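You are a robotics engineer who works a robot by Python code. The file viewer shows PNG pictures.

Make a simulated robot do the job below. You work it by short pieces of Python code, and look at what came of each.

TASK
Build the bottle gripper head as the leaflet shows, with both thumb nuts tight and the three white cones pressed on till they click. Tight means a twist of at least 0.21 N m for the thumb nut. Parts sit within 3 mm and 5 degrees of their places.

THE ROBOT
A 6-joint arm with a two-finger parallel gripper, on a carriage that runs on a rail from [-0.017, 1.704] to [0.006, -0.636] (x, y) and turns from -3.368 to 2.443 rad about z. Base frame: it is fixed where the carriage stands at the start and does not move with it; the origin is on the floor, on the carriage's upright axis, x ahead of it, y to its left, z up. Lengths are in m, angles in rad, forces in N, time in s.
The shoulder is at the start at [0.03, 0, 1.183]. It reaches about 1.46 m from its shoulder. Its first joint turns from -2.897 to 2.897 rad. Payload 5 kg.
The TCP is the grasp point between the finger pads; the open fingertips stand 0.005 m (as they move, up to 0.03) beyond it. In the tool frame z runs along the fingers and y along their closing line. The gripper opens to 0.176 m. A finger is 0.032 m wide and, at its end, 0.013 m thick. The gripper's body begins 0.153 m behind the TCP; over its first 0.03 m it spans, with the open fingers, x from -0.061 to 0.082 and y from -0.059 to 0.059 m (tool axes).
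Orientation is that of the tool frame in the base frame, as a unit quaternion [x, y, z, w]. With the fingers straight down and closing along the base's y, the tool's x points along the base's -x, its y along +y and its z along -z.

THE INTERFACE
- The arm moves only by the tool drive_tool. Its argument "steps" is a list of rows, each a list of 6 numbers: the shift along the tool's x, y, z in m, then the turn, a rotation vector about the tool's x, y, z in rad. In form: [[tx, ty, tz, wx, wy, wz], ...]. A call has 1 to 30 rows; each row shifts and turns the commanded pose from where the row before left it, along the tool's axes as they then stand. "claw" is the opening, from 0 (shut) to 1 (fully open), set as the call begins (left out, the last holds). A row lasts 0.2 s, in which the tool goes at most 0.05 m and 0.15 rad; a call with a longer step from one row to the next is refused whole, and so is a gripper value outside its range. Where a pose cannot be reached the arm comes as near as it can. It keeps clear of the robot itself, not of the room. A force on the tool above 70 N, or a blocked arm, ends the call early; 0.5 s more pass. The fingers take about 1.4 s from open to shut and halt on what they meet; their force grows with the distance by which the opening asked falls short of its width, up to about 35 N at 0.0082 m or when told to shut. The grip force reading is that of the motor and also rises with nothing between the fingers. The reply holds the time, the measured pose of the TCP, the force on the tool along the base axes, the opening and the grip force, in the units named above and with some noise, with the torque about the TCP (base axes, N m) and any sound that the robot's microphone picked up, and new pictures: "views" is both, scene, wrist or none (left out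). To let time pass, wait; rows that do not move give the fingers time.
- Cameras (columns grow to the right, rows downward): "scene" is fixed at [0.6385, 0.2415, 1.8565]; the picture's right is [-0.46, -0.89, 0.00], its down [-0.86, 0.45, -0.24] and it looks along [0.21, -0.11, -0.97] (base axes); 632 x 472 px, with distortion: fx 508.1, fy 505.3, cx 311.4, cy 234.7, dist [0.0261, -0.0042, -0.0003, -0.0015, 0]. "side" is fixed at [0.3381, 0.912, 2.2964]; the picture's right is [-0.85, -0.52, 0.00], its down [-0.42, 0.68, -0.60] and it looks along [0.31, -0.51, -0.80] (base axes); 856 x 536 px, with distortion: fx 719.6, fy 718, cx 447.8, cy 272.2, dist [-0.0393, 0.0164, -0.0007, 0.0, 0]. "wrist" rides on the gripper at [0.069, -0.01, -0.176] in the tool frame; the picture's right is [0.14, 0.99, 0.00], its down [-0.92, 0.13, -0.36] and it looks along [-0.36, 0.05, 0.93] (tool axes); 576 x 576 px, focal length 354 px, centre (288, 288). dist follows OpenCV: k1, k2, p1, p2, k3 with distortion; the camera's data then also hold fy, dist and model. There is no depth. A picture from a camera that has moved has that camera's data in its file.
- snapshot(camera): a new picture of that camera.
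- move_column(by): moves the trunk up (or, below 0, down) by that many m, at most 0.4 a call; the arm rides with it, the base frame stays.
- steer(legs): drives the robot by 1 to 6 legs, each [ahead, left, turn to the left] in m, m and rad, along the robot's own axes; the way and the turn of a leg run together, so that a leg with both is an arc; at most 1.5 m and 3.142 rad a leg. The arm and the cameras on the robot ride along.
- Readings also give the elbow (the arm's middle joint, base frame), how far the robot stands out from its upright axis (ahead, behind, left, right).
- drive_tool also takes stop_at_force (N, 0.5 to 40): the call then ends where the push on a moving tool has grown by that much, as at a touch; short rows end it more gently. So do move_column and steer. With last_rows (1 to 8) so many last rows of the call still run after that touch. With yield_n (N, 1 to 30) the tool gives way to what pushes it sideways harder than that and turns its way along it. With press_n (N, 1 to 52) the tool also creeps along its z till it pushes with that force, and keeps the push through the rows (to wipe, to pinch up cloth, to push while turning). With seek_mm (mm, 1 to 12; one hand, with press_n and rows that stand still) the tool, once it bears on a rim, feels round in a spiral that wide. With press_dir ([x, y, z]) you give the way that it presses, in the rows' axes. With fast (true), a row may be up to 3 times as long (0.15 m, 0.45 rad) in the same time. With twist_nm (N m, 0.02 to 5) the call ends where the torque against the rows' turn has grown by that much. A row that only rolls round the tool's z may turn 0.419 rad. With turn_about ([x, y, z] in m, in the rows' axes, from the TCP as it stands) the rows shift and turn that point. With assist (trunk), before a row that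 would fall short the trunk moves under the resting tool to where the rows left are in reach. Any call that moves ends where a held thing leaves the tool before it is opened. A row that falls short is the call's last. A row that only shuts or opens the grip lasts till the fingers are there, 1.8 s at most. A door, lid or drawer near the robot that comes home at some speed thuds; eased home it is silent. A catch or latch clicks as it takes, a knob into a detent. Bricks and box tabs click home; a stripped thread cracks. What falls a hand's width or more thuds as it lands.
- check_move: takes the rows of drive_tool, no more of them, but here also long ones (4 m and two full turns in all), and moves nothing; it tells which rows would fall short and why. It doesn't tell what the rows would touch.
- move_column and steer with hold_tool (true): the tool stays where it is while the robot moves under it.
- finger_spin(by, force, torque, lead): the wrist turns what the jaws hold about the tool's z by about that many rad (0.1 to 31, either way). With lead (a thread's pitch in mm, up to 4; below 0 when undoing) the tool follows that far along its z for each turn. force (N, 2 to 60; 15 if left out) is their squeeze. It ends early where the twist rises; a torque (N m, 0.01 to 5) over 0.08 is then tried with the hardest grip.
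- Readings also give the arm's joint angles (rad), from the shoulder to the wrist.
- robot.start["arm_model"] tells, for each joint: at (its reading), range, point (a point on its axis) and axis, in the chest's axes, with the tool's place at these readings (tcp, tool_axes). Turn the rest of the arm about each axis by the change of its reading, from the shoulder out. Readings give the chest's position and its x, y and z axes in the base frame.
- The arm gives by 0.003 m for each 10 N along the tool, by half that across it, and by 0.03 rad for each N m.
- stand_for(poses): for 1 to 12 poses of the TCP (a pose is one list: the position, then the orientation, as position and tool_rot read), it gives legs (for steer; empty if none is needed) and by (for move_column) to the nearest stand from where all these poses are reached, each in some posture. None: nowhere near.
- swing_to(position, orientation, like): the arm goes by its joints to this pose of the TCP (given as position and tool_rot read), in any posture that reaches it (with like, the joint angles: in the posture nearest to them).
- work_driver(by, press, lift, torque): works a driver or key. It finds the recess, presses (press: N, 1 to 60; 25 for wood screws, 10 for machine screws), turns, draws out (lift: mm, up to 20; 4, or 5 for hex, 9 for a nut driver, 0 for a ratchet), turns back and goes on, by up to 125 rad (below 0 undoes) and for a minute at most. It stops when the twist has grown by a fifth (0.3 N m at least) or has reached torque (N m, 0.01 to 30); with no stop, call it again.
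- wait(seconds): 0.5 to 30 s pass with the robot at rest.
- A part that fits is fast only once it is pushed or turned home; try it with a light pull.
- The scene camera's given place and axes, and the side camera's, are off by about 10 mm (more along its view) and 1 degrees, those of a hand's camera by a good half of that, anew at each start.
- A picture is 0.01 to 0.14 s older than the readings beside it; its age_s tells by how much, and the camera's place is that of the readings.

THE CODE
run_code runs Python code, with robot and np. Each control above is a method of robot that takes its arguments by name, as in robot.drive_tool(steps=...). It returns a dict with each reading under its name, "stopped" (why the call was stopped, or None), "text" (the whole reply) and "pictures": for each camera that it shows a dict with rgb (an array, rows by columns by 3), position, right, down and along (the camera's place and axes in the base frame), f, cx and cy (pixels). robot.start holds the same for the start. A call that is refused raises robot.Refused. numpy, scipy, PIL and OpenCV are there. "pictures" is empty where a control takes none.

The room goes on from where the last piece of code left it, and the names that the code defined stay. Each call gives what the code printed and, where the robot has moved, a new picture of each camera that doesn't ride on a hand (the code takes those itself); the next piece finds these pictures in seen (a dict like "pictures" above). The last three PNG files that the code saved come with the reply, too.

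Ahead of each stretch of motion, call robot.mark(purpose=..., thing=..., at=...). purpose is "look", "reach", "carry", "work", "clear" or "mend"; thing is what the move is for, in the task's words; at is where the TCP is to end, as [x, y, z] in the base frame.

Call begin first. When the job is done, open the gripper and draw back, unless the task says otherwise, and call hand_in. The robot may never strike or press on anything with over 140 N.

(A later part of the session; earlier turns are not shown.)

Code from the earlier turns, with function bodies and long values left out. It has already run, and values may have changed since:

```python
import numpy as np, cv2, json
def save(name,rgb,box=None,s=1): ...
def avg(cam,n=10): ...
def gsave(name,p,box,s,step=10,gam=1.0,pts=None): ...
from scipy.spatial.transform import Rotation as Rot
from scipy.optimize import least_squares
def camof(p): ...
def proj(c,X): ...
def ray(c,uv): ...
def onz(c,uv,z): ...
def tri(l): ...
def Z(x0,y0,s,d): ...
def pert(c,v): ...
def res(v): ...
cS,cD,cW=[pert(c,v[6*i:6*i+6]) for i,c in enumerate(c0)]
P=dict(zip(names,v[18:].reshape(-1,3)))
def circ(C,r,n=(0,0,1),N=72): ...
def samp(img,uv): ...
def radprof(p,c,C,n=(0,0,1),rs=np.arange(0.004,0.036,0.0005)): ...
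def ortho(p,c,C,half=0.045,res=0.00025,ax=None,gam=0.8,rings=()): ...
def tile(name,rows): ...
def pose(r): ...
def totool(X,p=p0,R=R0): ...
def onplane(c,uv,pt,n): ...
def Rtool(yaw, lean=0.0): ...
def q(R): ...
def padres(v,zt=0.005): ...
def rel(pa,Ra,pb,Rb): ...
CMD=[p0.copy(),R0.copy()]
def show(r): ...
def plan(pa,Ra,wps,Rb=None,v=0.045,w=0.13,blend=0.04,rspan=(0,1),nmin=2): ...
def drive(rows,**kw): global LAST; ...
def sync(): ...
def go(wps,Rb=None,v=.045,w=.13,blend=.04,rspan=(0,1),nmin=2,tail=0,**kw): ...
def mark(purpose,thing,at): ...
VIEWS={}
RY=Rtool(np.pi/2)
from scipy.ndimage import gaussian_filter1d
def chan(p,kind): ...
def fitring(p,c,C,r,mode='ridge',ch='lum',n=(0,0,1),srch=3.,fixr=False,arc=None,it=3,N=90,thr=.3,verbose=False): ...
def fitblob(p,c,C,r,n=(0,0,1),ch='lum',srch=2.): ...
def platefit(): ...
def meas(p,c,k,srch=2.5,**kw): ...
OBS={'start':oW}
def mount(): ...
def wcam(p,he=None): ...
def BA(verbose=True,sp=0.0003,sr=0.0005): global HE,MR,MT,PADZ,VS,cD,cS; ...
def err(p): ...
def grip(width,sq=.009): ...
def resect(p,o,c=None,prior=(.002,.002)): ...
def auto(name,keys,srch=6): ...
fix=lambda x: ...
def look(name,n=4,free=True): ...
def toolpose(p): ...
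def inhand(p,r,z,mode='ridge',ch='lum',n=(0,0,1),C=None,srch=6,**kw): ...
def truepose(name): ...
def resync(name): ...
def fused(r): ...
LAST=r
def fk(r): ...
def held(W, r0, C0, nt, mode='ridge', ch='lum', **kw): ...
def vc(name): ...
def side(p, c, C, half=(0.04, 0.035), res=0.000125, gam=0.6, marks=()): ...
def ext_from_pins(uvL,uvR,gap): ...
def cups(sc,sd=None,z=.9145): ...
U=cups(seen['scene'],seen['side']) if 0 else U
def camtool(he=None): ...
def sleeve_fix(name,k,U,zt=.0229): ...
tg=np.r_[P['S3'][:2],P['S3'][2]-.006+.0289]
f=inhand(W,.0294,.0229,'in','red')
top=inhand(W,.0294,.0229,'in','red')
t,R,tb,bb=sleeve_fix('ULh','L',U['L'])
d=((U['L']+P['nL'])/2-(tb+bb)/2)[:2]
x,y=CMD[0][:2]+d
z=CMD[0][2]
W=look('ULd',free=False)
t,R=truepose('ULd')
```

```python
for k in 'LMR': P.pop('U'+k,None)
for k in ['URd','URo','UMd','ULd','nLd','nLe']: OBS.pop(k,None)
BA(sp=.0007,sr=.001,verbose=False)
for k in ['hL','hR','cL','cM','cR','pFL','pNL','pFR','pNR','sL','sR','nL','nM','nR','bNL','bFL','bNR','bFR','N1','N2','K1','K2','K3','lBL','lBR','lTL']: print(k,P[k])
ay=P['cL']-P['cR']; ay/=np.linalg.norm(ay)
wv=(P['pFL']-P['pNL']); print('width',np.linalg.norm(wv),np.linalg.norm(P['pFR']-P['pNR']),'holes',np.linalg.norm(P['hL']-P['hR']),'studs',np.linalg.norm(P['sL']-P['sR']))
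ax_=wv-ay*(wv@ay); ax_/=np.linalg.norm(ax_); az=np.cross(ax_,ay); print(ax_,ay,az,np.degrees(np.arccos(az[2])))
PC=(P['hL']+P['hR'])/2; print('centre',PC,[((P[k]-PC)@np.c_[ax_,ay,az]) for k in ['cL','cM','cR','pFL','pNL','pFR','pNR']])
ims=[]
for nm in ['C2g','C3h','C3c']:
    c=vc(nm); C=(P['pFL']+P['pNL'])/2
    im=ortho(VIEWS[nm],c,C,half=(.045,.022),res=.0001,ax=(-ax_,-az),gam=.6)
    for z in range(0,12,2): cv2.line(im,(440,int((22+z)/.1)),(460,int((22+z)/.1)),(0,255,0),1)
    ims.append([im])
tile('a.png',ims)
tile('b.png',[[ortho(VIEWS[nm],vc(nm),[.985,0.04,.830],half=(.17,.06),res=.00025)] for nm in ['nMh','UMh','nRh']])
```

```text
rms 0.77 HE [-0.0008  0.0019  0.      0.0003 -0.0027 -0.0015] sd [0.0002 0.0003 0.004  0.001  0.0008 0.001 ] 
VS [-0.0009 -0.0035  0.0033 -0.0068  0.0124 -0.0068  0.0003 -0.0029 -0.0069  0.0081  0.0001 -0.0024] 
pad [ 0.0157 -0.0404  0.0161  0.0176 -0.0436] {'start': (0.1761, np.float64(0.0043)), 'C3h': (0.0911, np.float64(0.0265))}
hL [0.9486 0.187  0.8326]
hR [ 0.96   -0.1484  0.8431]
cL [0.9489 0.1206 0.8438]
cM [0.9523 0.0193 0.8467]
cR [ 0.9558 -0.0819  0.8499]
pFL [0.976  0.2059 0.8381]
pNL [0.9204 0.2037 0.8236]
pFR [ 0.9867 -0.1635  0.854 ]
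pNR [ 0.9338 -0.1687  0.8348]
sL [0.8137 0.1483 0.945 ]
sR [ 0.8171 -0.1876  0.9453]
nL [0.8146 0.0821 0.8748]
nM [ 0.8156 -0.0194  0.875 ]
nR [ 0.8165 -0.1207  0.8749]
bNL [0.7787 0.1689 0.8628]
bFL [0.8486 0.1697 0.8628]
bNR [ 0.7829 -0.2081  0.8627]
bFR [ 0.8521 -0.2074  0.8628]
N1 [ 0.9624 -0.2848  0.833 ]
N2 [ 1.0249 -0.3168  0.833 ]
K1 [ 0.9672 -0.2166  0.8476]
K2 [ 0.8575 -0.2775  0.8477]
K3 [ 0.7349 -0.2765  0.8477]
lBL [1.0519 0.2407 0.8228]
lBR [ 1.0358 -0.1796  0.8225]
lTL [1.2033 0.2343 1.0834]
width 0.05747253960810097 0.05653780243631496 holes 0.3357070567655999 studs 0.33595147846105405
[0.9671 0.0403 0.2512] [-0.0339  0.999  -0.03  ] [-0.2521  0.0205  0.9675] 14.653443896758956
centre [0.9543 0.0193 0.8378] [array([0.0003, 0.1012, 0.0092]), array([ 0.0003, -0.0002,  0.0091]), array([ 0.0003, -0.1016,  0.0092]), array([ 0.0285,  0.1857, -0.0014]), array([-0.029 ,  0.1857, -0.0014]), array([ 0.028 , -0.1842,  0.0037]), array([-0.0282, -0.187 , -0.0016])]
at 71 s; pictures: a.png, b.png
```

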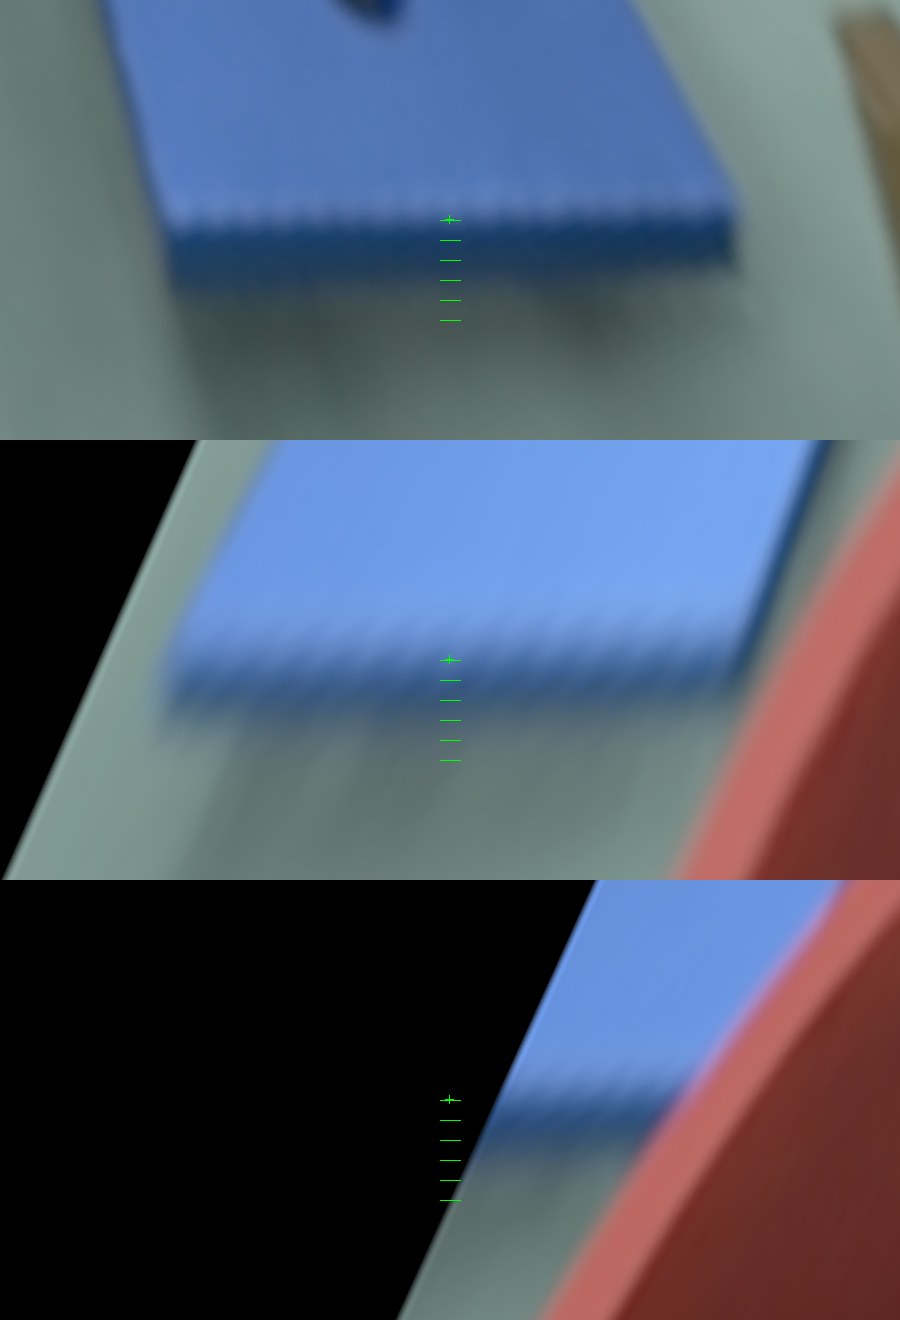

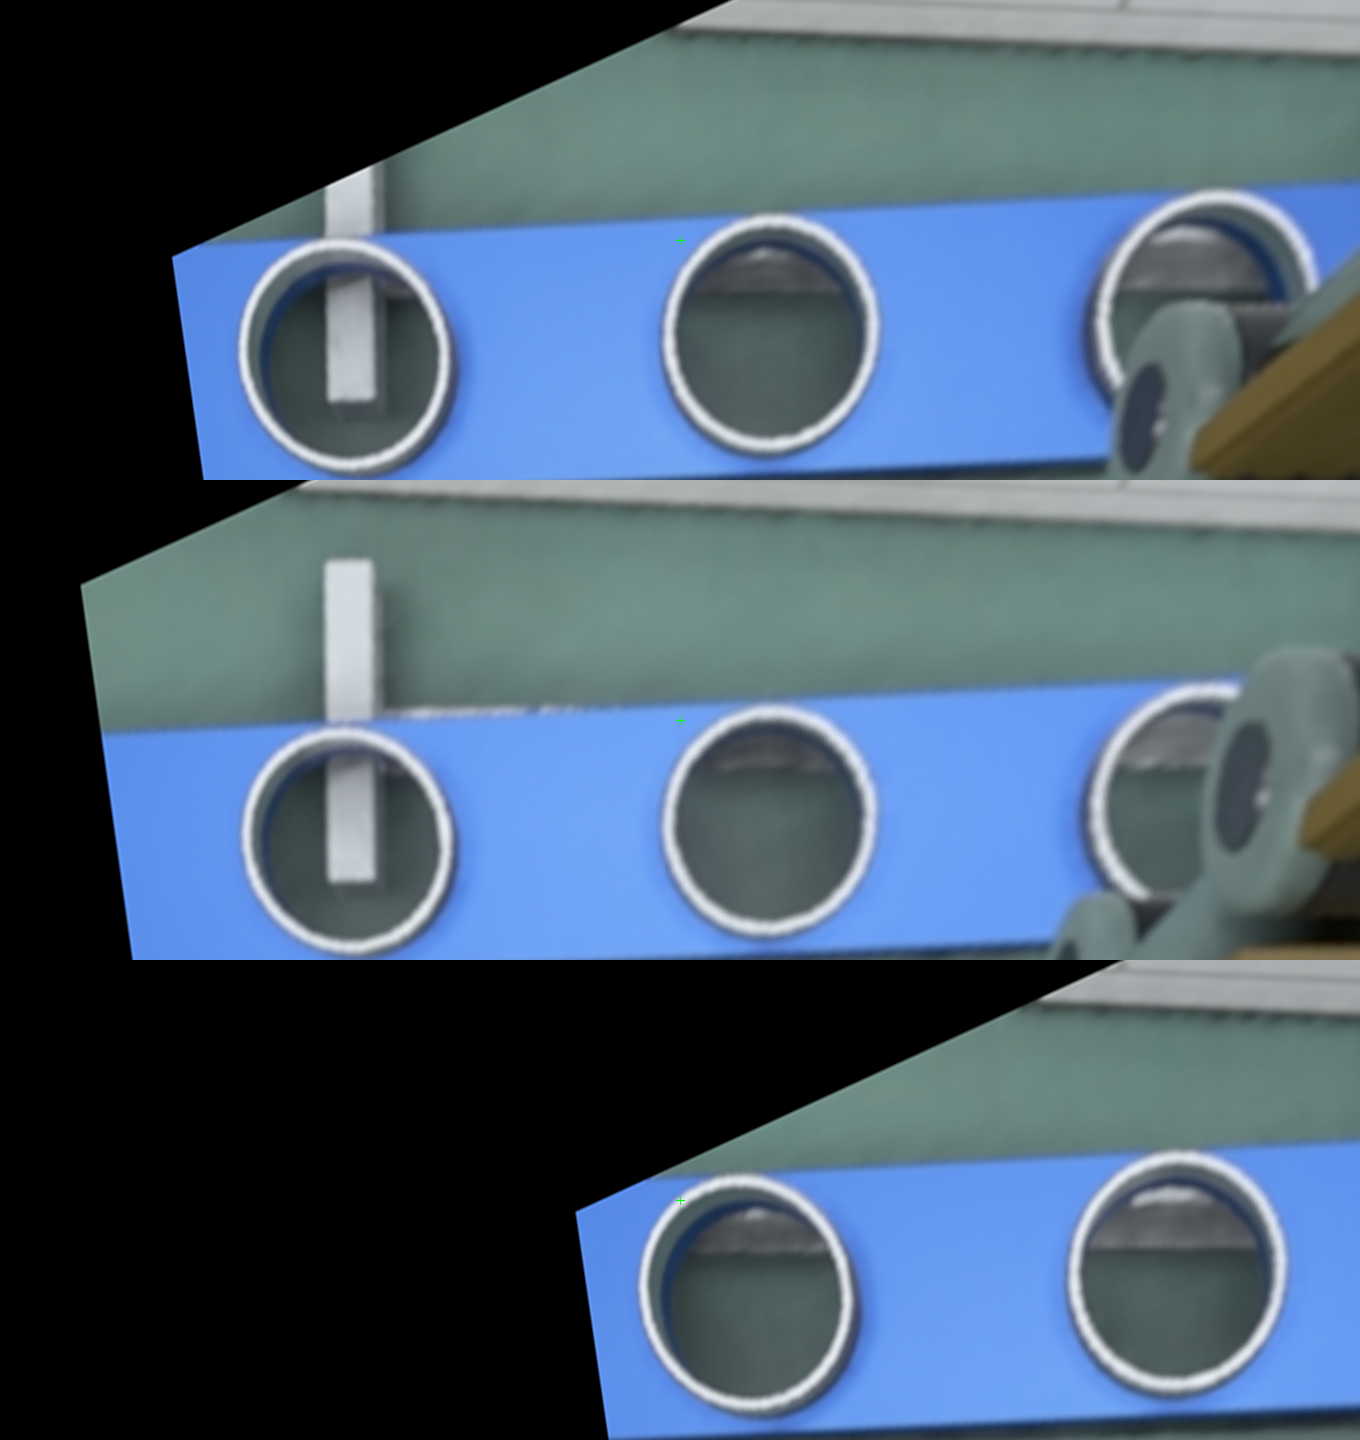

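```python
def ringpts(p,c,C,r,n,mode='ridge',ch='lum',S=1.8,N=90,thr=.4):
    img=chan(p,ch); X=circ(C,r,n,N); uv=proj(c,X); tg=np.roll(uv,-1,0)-np.roll(uv,1,0); nr=np.c_[tg[:,1],-tg[:,0]]; nr/=np.linalg.norm(nr,axis=1)[:,None]
    if ((uv-uv.mean(0))*nr).sum()<0: nr=-nr
    t=np.arange(-S-2,S+2.01,.05); pr=samp(img,uv[:,None]+nr[:,None]*t[None,:,None])
    g=-gaussian_filter1d(pr,16,axis=1,order=2) if mode=='ridge' else gaussian_filter1d(pr,10,axis=1,order=1)*(1 if mode=='out' else -1)
    g=g[:,40:-40]; tt=t[40:-40]; j=g.argmax(1); gm=g.max(1)
    ok=(j>0)&(j<len(tt)-1)&(uv>3).all(1)&(uv[:,0]<img.shape[1]-4)&(uv[:,1]<img.shape[0]-4)
    if ok.sum()>5: ok&=gm>thr*np.percentile(gm[ok],70)
    return (uv+nr*tt[j][:,None])[ok]
def platepose(items,C,Rp,sp=.10125,it=2,fitsp=False):
    # items: (picture, camera, [ring indices -1,0,1]); C: centre of the middle collar's top
    r=.0238
    for _ in range(it):
        D=[(c,i,ringpts(p,c,C+Rp[:,1]*sp*i,r,Rp[:,2],S=3.5 if _==0 else 1.8)) for p,c,ii in items for i in ii]
        def f(v):
            R=Rot.from_rotvec(v[3:6]).as_matrix()@Rp; out=[]
            for c,i,uv in D:
                if len(uv)<5: continue
                Ci=C+v[:3]+R[:,1]*(sp+v[7])*i; X=onplane(c,uv,Ci,R[:,2]); out.append((np.linalg.norm(X-Ci,axis=1)-r-v[6])*c['fx']/np.linalg.norm(Ci-c['t']))
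            return np.r_[np.concatenate(out),v[7]*(10 if fitsp else 1e5),v[6]*100]
        s=least_squares(f,np.zeros(8),x_scale=.001,loss='cauchy',f_scale=.3); v=s.x
        C=C+v[:3]; Rp=Rot.from_rotvec(v[3:6]).as_matrix()@Rp; r+=v[6]; sp+=v[7]
    print('plate fit: r',round(r,5),'sp',round(sp,5),'mad',np.median(np.abs(s.fun)).round(2),[len(d[2]) for d in D])
    return C,Rp
items=[(VIEWS[n],vc(n),ii) for n,ii in [('nRh',[0,-1]),('nMh',[1,0]),('nLh',[1,-1]),('URh',[0,-1]),('UMh',[1,0]),('S1g',[1]),('ULh',[1]),('mid',[0,-1]),('start',[1,0,-1])]]
CM,RP=platepose(items,P['cM'],np.c_[ax_,ay,az],fitsp=True); print(CM,'\n',RP,np.degrees(np.arccos(RP[2,2])))
for k in ['hL','hR','pFL','pNL','pFR','pNR']: print(k,(P[k]-CM)@RP)
# plate's edges in its own plane, from views on both sides
for zc in [-.009,-.0105]:
  for nm in ['nMh','UMh','mid','start','ULh']:
    c=vc(nm); out=[]
    for sgn in [-1,1]:
        xs=np.arange(.024,.034,.00005)*sgn; ys=np.r_[np.linspace(.04,.06,10)]
        X=CM+RP[:,2]*zc+xs[None,:,None]*RP[:,0]+ys[:,None,None]*RP[:,1]
        pr=samp(VIEWS[nm]['rgb'][...,2],proj(c,X.reshape(-1,3)).reshape(len(ys),-1,2)).mean(0)
        out.append(round(xs[np.argmin(np.gradient(gaussian_filter1d(pr,4)))],4))
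    print(zc,nm,out)
```

```text
plate fit: r 0.02396 sp 0.1014 mad 0.07 [90, 90, 90, 90, 90, 90, 90, 90, 90, 90, 90, 90, 90, 90, 88, 90, 90]
[0.9524 0.0193 0.8468] 
 [[ 0.9739 -0.0341 -0.2244]
 [ 0.04    0.999   0.0219]
 [ 0.2234 -0.0303  0.9742]] 13.031425408472279
hL [-0.0002  0.168  -0.0093]
hR [-0.0001 -0.1677 -0.009 ]
pFL [ 0.0285  0.1858 -0.0097]
pNL [-0.029   0.1859 -0.0114]
pFR [ 0.0277 -0.184  -0.0047]
pNR [-0.0283 -0.1868 -0.0117]
-0.009 nMh [np.float64(-0.0291), np.float64(0.0286)]
-0.009 UMh [np.float64(-0.029), np.float64(0.0295)]
-0.009 mid [np.float64(-0.0288), np.float64(0.0275)]
-0.009 start [np.float64(-0.0295), np.float64(0.0289)]
-0.009 ULh [np.float64(-0.029), np.float64(0.029)]
-0.0105 nMh [np.float64(-0.0288), np.float64(0.0291)]
-0.0105 UMh [np.float64(-0.0289), np.float64(0.0298)]
-0.0105 mid [np.float64(-0.0288), np.float64(0.0274)]
-0.0105 start [np.float64(-0.0288), np.float64(0.0297)]
-0.0105 ULh [np.float64(-0.0288), np.float64(0.0294)]
at 71 s; pictures: none, as the robot has not moved
```

```python
CMD[0]=t.copy()
mark('clear','red sleeve',[t[0],t[1],.995])
drive([[0]*6],claw=.41)
RG=np.c_[RP[:,1],RP[:,0],-RP[:,2]]; print(np.linalg.det(RG))
G=CM+RP[:,2]*.0136
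mark('reach','blue plate',G)
go([[t[0],t[1],1.005],G+RP[:,2]*.14,G+RP[:,2]*.02],RG,blend=.04,v=.035,rspan=(.15,.7))
W=look('Ph'); gsave('a.png',W,(0,0,576,576),2,50,.8)
ct=camtool(); Ct,Rt=platepose([(W,ct,[1,0,-1])],totool(CM,*toolpose(W)),toolpose(W)[1].T@RP,sp=.1014); print(Ct,'\n',Rt)
```

```text
t 71.8 p [0.8152 0.0828 0.9489] cmd-p mm [ 0.  -0.4 -1.1] rot err [ 0.0028 -0.0028 -0.    ] F [-0.1, -0.6, -0.3] T [-0.07, 0.0, 0.0] gap 0.0723 grip 0.0 stop None
    ['mean force: [-0.16, 0.03, 0.33]', "joints allow a turn about the tool's z of: [1.396, -4.363]"]
0.9999999999999999
t 74.2 p [0.9459 0.0199 0.8795] cmd-p mm [-1.   0.2  0. ] rot err [ 0.0004 -0.0034  0.002 ] F [-0.1, 0.1, -0.5] T [0.0, -0.04, -0.02] gap 0.0723 grip 0.1 stop None
    ["joints allow a turn about the tool's z of: [1.571, -4.363]"]
plate fit: r 0.02397 sp 0.1014 mad 0.05 [90, 90, 90]
[ 0.0002 -0.001   0.0344] 
 [[ 0.0042  1.     -0.0014]
 [ 1.     -0.0042 -0.004 ]
 [-0.004  -0.0014 -1.    ]]
at 74 s; pictures: scene, side, a.png
```

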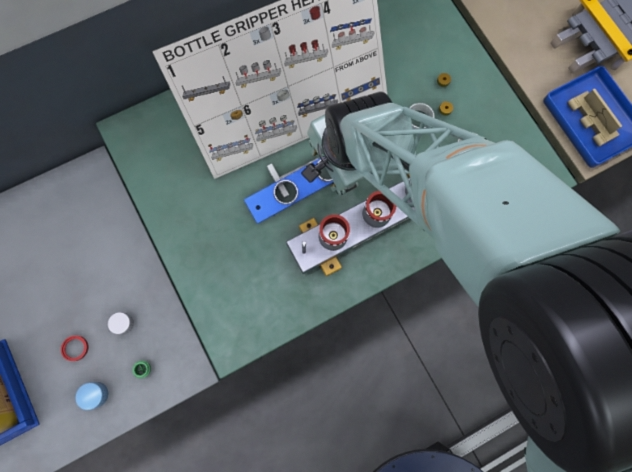

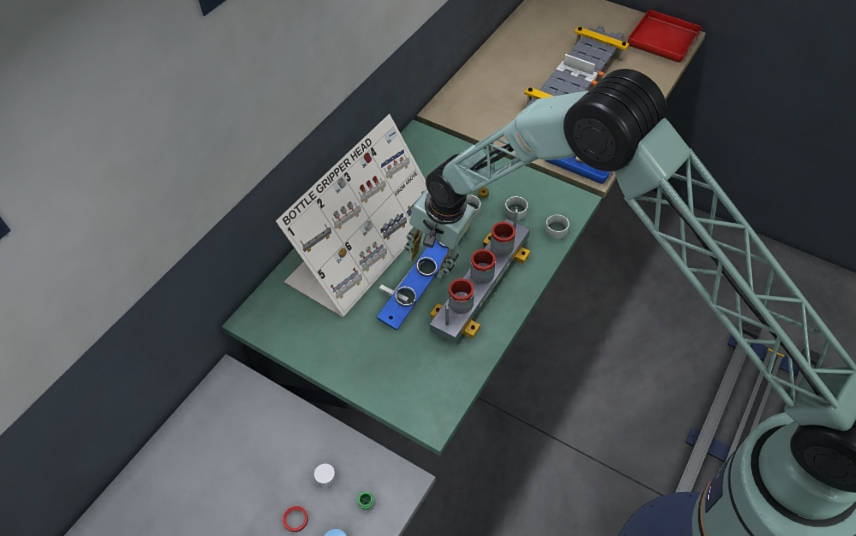

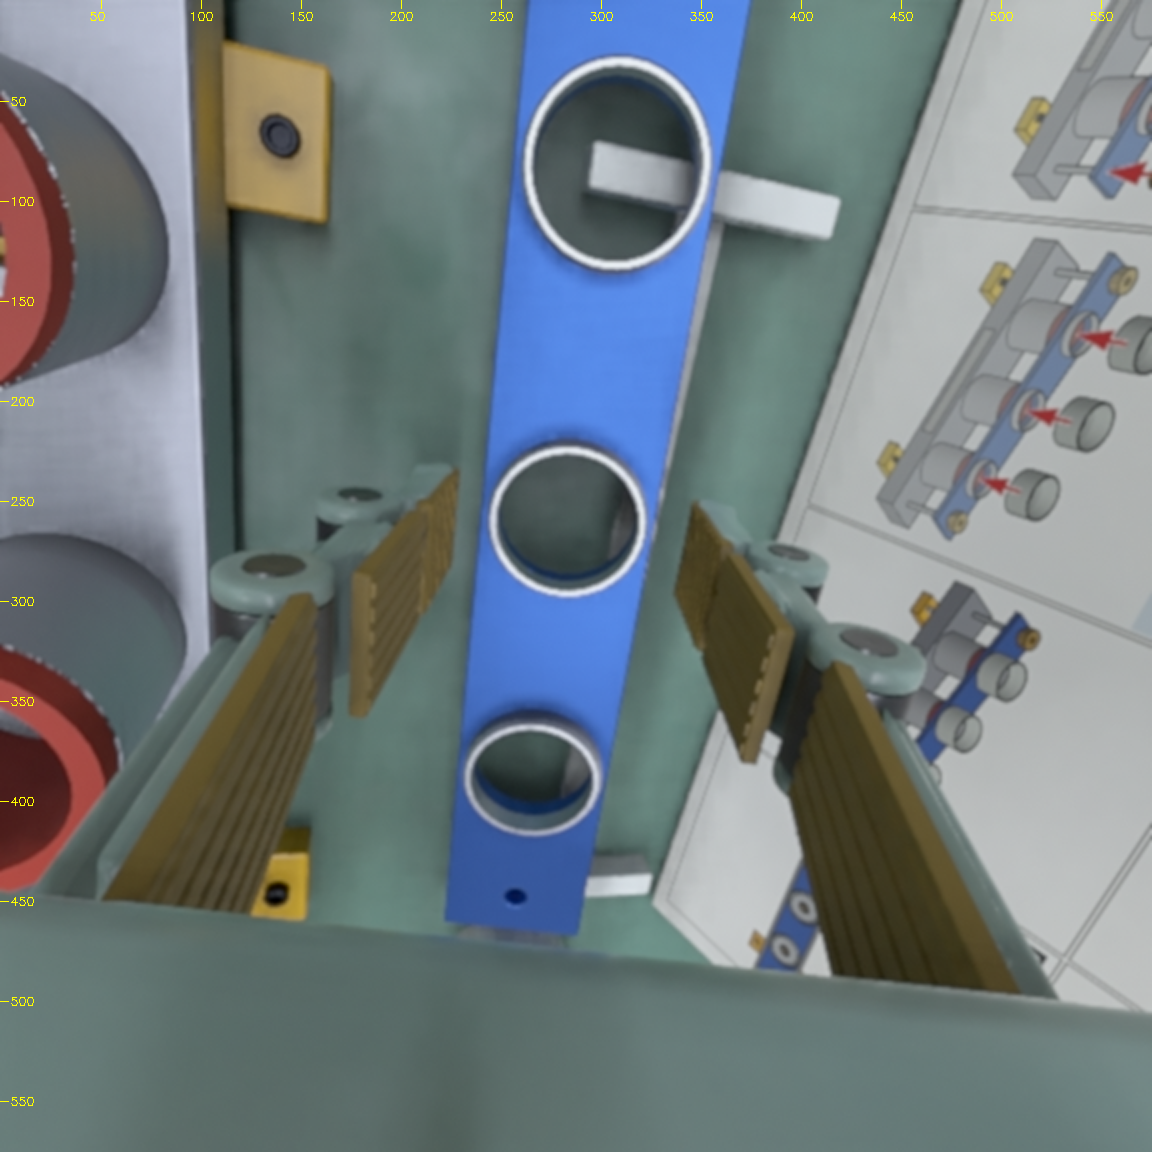

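```python
CMD[0]=CM-CMD[1]@Ct
rows=[[.0002,-.001,.004,0,0,-.003]]+[[0,0,.0042,0,0,0]]*4
r=drive(rows,stop_at_force=5)
W=look('Pg'); Ct,Rt=platepose([(W,ct,[1,0,-1])],np.array([0,0,.0136]),Rt,sp=.1014); print(Ct,'\n',Rt)
if r['stopped'] is None and abs(Ct[2]-.0136)<.0016:
    grip(.058,.012)
    W=look('Pc'); Ct,Rt=platepose([(W,ct,[1,0,-1])],Ct,Rt,sp=.1014); print(Ct,'\n',Rt)
gsave('a.png',W,(0,0,576,576),2,50,.8)
```

```text
t 75.6 p [0.9495 0.02   0.8584] cmd-p mm [-0.2 -0.4  1.6] rot err [ 0.0021 -0.002  -0.0033] F [1.4, 0.2, -0.2] T [0.01, 0.06, -0.01] gap 0.0723 grip 0.0 stop None
    ["joints allow a turn about the tool's z of: [1.571, -4.363]"]
plate fit: r 0.02397 sp 0.1014 mad 0.05 [90, 90, 90]
[-0.0002  0.0004  0.0136] 
 [[-0.0043  1.      0.0016]
 [ 1.      0.0043 -0.0008]
 [-0.0008  0.0016 -1.    ]]
t 76.4 p [0.9484 0.0205 0.8596] cmd-p mm [ 0.9 -0.9  0.4] rot err [ 0.0003 -0.0006 -0.0007] F [-0.4, -0.4, 0.3] T [0.2, 0.03, 0.06] gap 0.058 grip 35.2 stop None
    ['mean force: [-0.23, 0.43, 0.54]', "joints allow a turn about the tool's z of: [1.571, -4.363]"]
plate fit: r 0.02397 sp 0.1014 mad 0.05 [90, 90, 90]
[-0.0005  0.0001  0.0143] 
 [[-0.0051  1.      0.001 ]
 [ 1.      0.0051 -0.0009]
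 [-0.001   0.001  -1.    ]]
at 76 s; pictures: scene, side, a.png
```

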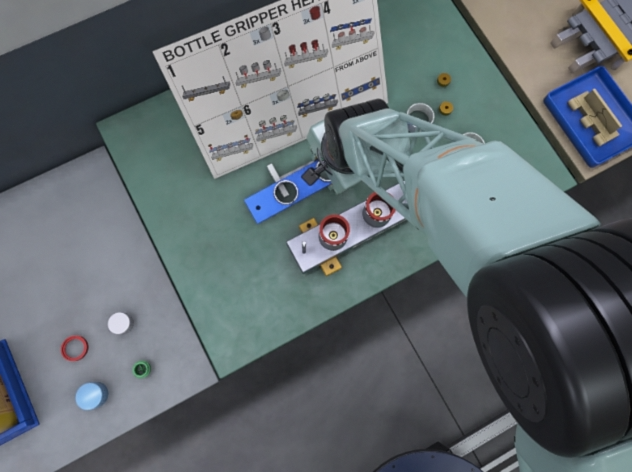

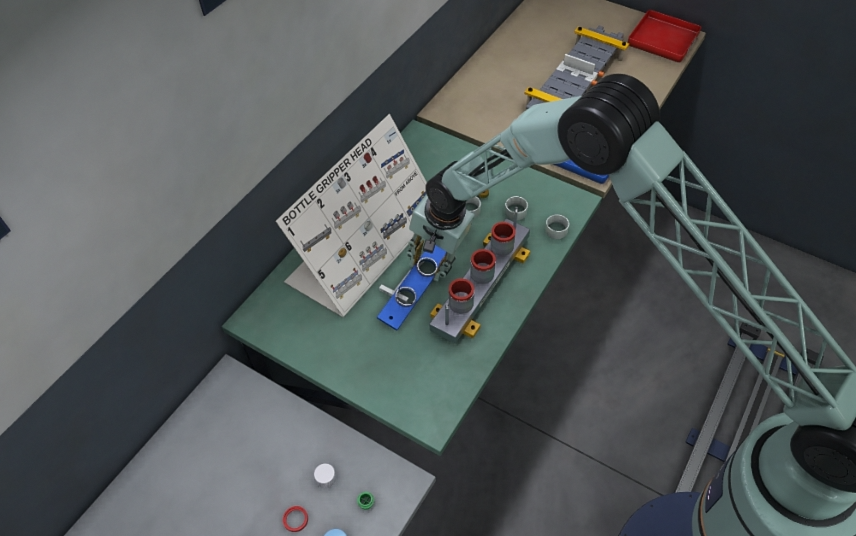

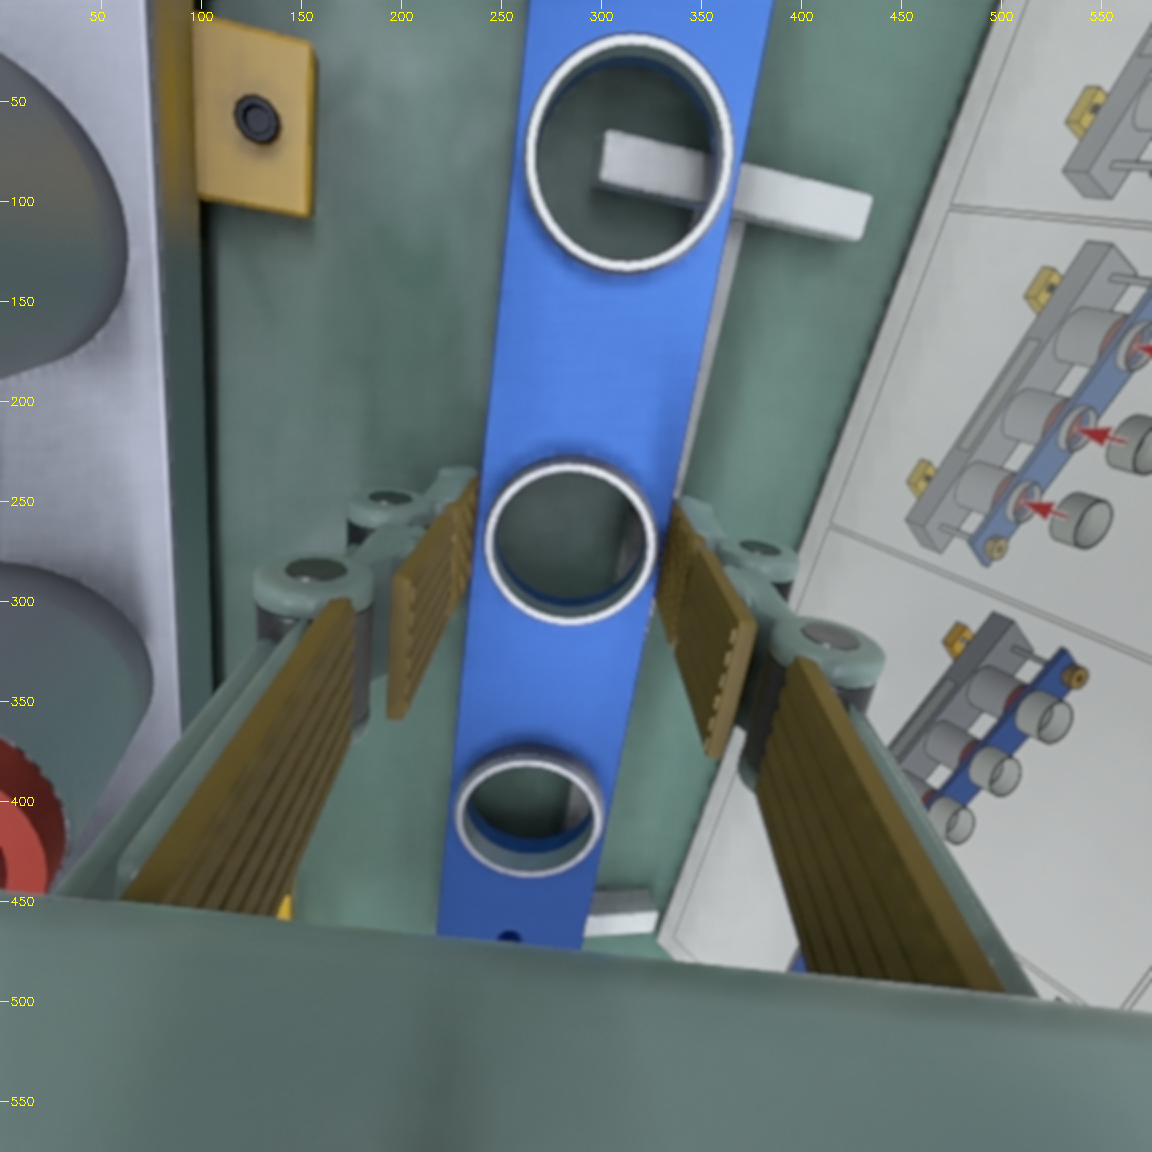

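```python
by=(P['sL']-P['sR'])*[1,1,0]+(P['nL']-P['nR'])*[1,1,0]; by/=np.linalg.norm(by); RB=np.c_[np.cross(by,[0,0,1]),by,[0,0,1]]
SM=(P['sL']+P['sR'])/2; print(SM,by,(P['nL']+P['nR'])/2)
RT=RB@Rt.T
tg=np.r_[SM[:2],.971]-RT@Ct
mark('carry','blue plate',tg-[0,0,.030])
go([CMD[0]+RP[:,2]*.04,[.925,.005,1.005],[tg[0],tg[1],1.005],tg],RT,v=.025,blend=.035,rspan=(.12,.6))
W=look('Pover'); Ct,Rt=platepose([(W,ct,[1,0,-1])],Ct,Rt,sp=.1014); print(Ct,'\n',Rt)
gsave('a.png',W,(0,0,576,576),2,50,.8)
```

```text
[ 0.8154 -0.0196  0.9452] [-0.0101  0.9999 -0.    ] [ 0.8156 -0.0193  0.8748]
t 79.5 p [ 0.8145 -0.0185  0.9859] cmd-p mm [ 0.9 -0.7 -0.6] rot err [ 0.0037  0.0038 -0.0004] F [-0.2, -0.1, -3.7] T [-0.03, -0.03, 0.02] gap 0.058 grip 34.2 stop None
    ["joints allow a turn about the tool's z of: [1.571, -4.363]"]
plate fit: r 0.024 sp 0.1014 mad 0.09 [90, 90, 90]
[-0.0006  0.0001  0.0145] 
 [[-0.0048  1.      0.0017]
 [ 1.      0.0048 -0.0011]
 [-0.0011  0.0017 -1.    ]]
at 79 s; pictures: scene, side, a.png
```

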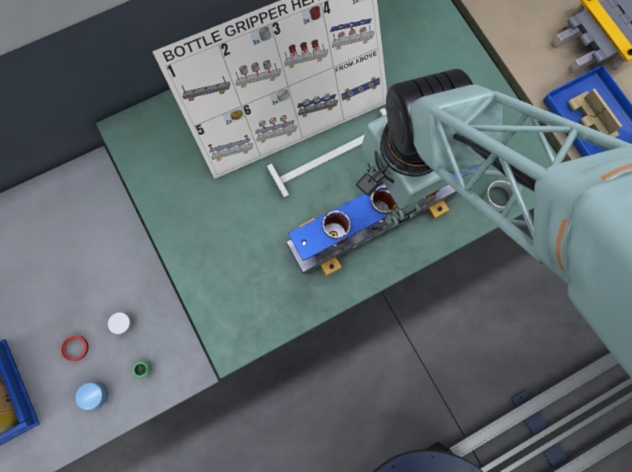

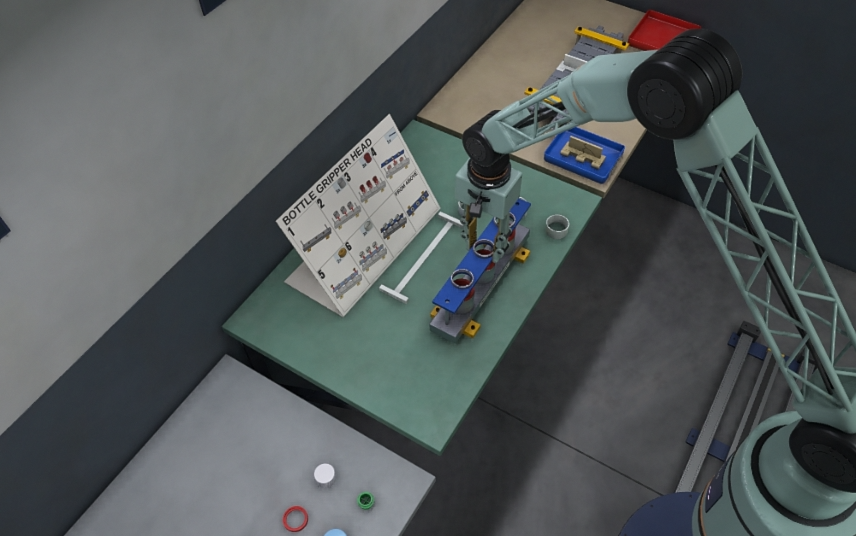

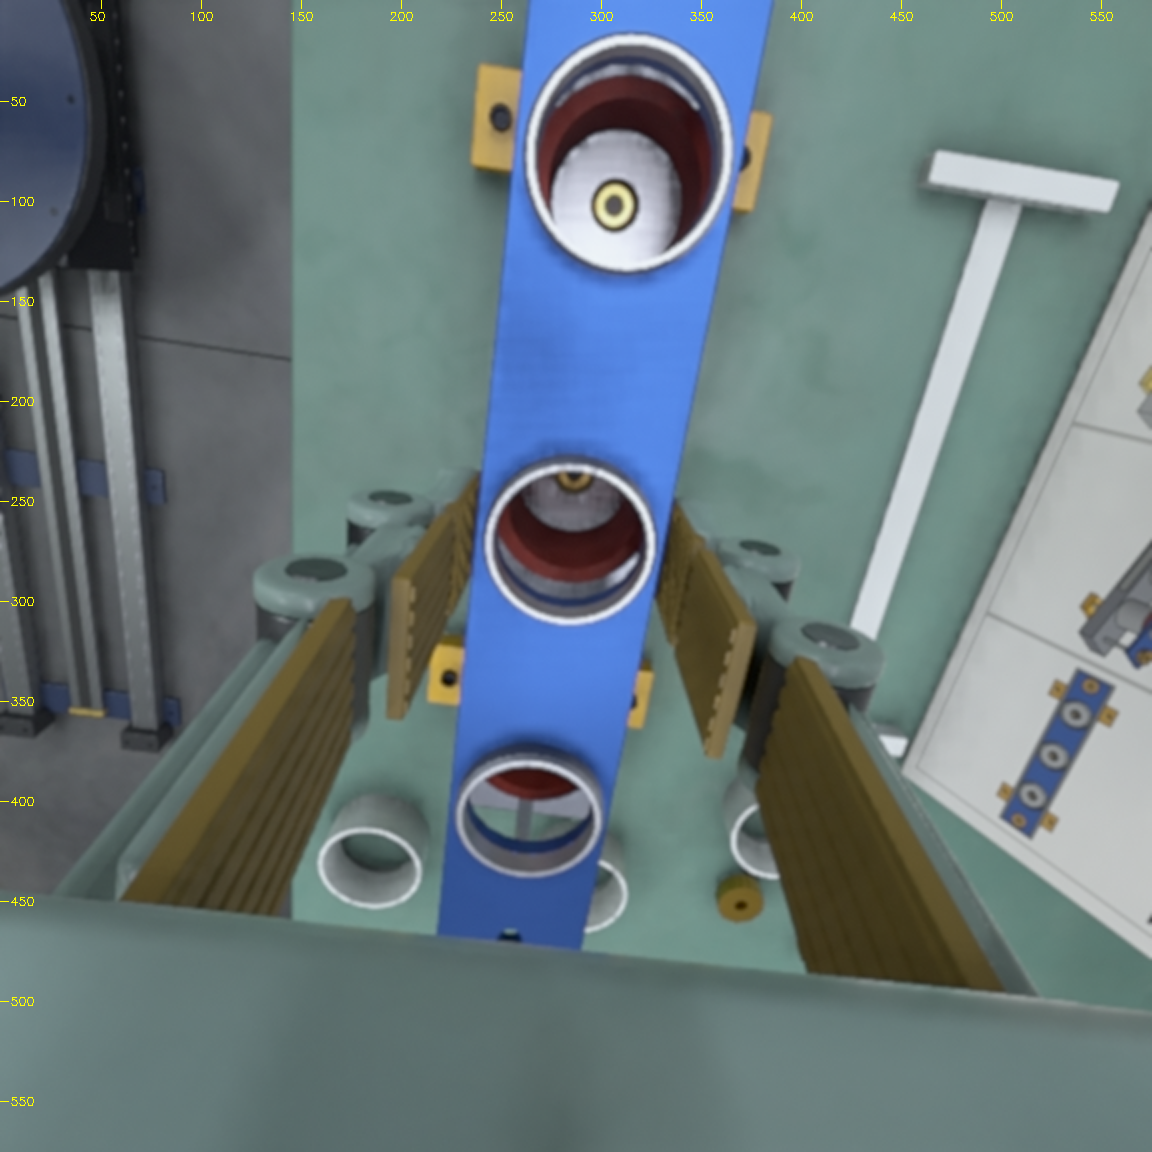

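```python
W['cmd']=None
auto('Pover',['nL','K3','K2','K1'],4)
OBS['Pover'].update(Z(0,0,2,dict(fNR=(450,678),N1=(741,905))))
def plate_err(name,Ct,Rt):
    t,R=truepose(name); c,s=resect(VIEWS[name],OBS[name],prior=(.001,.0012)); print('resid',s.fun.round(1))
    C=t+R@Ct; Rp=R@Rt
    hs={k:C+Rp[:,1]*sg*.16785-Rp[:,2]*.016 for k,sg in [('L',1),('R',-1)]}
    for k in hs: print(k,hs[k],'stud - hole mm',((P['s'+k]-hs[k])*1000).round(1))
    rv=Rot.from_matrix(RB@Rp.T).as_rotvec(); print('turn needed',rv)
    return t,R,C,rv,c
t,R,C,rv,c=plate_err('Pover',Ct,Rt)
S2_=avg('scene',6); D2_=avg('side',6)
hl=C+(R@Rt)[:,1]*.16785-(R@Rt)[:,2]*.0093
gsave('a.png',S2_,(280,215,335,275),14,10,1,np.vstack([proj(cS,circ(hl,.0046,N=12)),proj(cS,P['sL'])]))
gsave('b.png',D2_,(425,265,485,325),14,10,.7,np.vstack([proj(cD,circ(hl,.0046,N=12)),proj(cD,P['sL'])]))
gsave('c.png',W,(220,370,310,480),9,10,.7,np.vstack([proj(c,P['sR']-[0,0,z]) for z in np.arange(0,.08,.005)]))
```

```text
Pover nL r 0.0035 d [ 0.1 -0.2  0. ] 90 0.01
Pover K3 r 0.0286 d [ 0.3 -0.7  0. ] 90 0.01
Pover K2 r 0.0286 d [ 0.4 -0.9  0. ] 41 0.01
Pover K1 r 0.0287 d [ 0.9 -1.1  0. ] 37 0.0
resid [ 0.5  0.1 -0.1  0.1  0.3 -0.3 -0.3 -1.3 -1.2  0.4  0.2  0.5 -0.1  0.1 -0.4  0.2  0.5 -0.3]
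L [0.8125 0.1484 0.9535] stud - hole mm [ 1.2 -0.1 -8.4]
R [ 0.8161 -0.1873  0.9555] stud - hole mm [  1.1  -0.4 -10.2]
turn needed [ 0.0062  0.0041 -0.0007]
at 79 s; pictures: a.png, b.png, c.png
```

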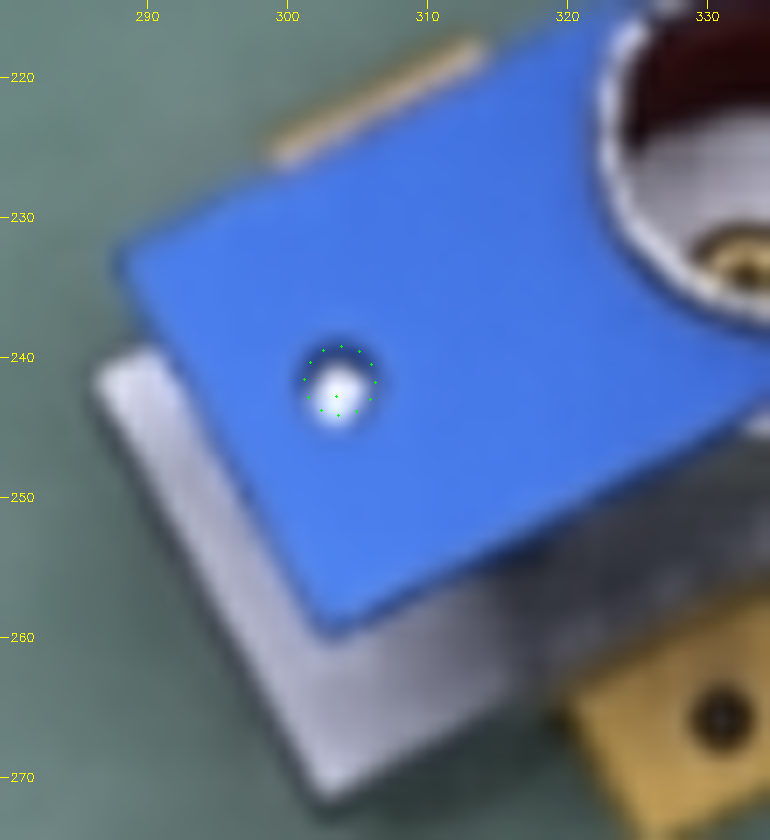

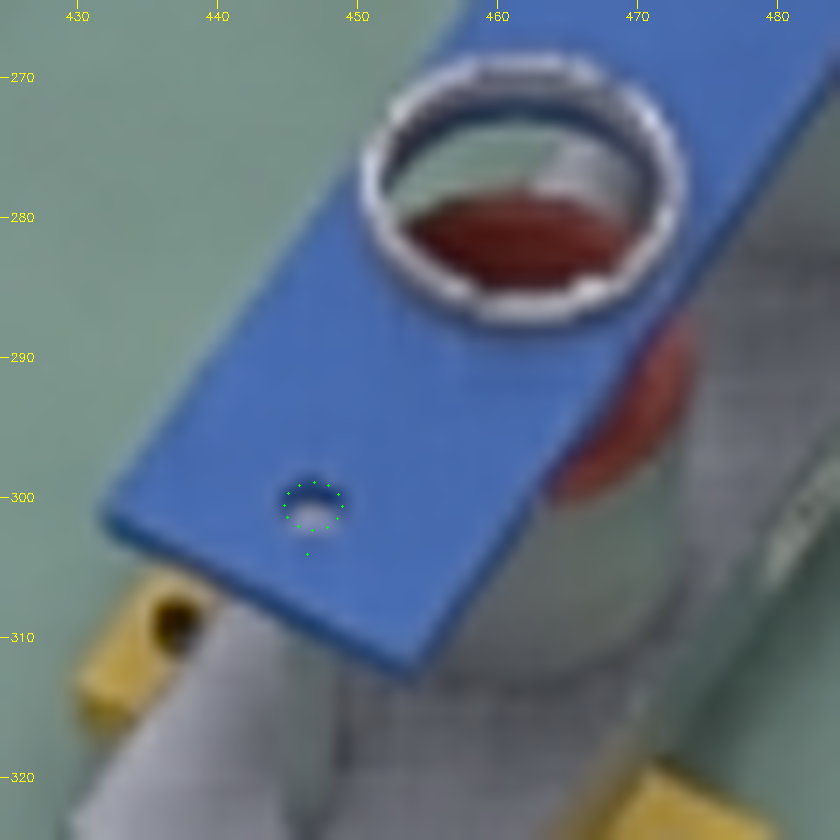

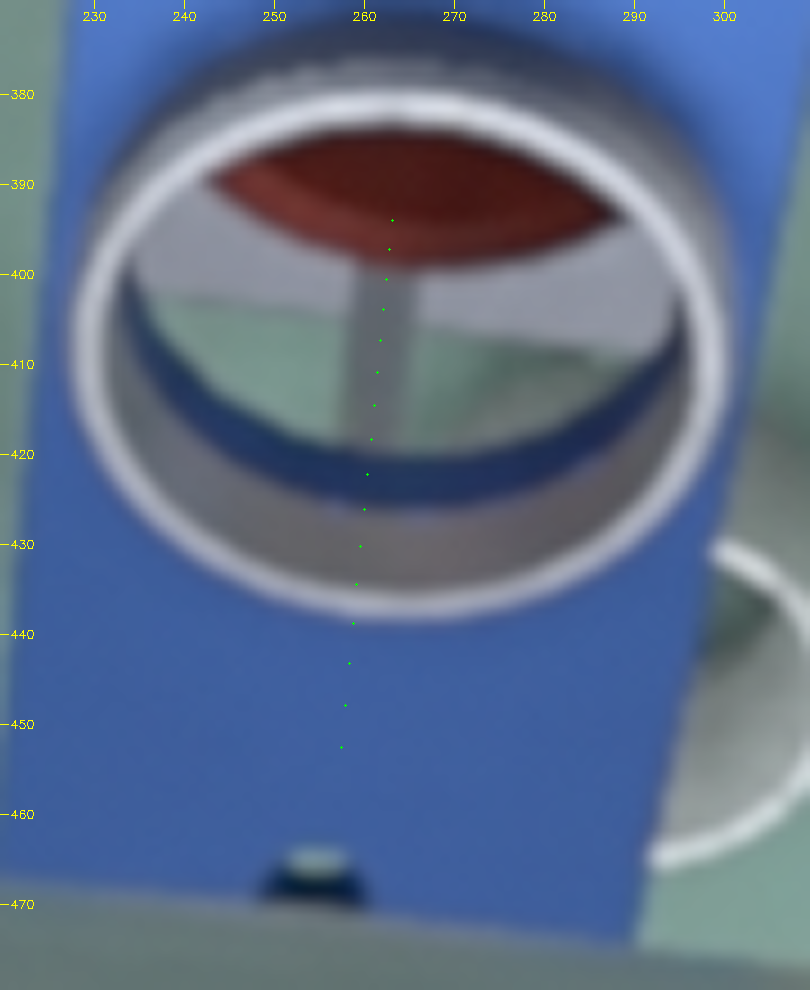

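```python
CMD[0]=t.copy()
Rn=Rot.from_rotvec(rv*[.7,.7,1]).as_matrix()@CMD[1]
p1=t+[.00115,-.00025,-.003]
rows=[rel(t,CMD[1],p1,Rn),[0,0,0,0,0,0]]+[list(Rn.T@[0,0,-.003])+[0,0,0]]*4
r=drive(rows,stop_at_force=2.5)
W=look('Pin',free=False); Ct,Rt=platepose([(W,ct,[1,0,-1])],Ct,Rt,sp=.1014); print(Ct,'\n',Rt)
auto('Pin',['nL','K3','K2','K1'],4)
t,R,C,rv,c=plate_err('Pin',Ct,Rt)
gsave('a.png',avg('side',4),(420,190,545,335),7,10,.7)
```

```text
t 81.5 p [ 0.8158 -0.0182  0.9698] cmd-p mm [-0.6 -0.7  0.2] rot err [ 0.0067 -0.0004  0.0004] F [-2.8, 0.0, -3.0] T [0.05, 0.02, -0.02] gap 0.058 grip 35.0 stop stopped in row 6: the force on the tool changed by as much as was asked; the commanded pose now lies on the row's line, as far along as the tool got
    ["joints allow a turn about the tool's z of: [1.571, -4.189]", "stopped in row 6: the force on the tool changed by as much as was asked; the commanded pose now lies on the row's line, as far along as the tool got"]
plate fit: r 0.02399 sp 0.1014 mad 0.09 [90, 90, 90]
[-0.0005  0.0001  0.0144] 
 [[-0.0043  1.      0.0027]
 [ 1.      0.0043 -0.    ]
 [-0.      0.0027 -1.    ]]
Pin nL r 0.0035 d [-0.2  0.2  0. ] 90 0.09
Pin K3 r 0.0285 d [0.2 0.3 0. ] 90 0.0
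Pin K2 r 0.0283 d [0.4 0.3 0. ] 36 0.01
Pin K1 r 0.0285 d [ 0.1 -0.1  0. ] 37 0.01
resid [ 0.3  0.2 -0.3  0.2 -0.8  0.1  0.4 -0.8  0.2 -0.2 -0.1 -0.1  0.3 -0.5]
L [0.8147 0.1482 0.9393] stud - hole mm [-1.   0.1  5.7]
R [ 0.818  -0.1875  0.9404] stud - hole mm [-0.9 -0.1  4.9]
turn needed [ 0.0033 -0.0068  0.0001]
at 82 s; pictures: scene, side, a.png
```

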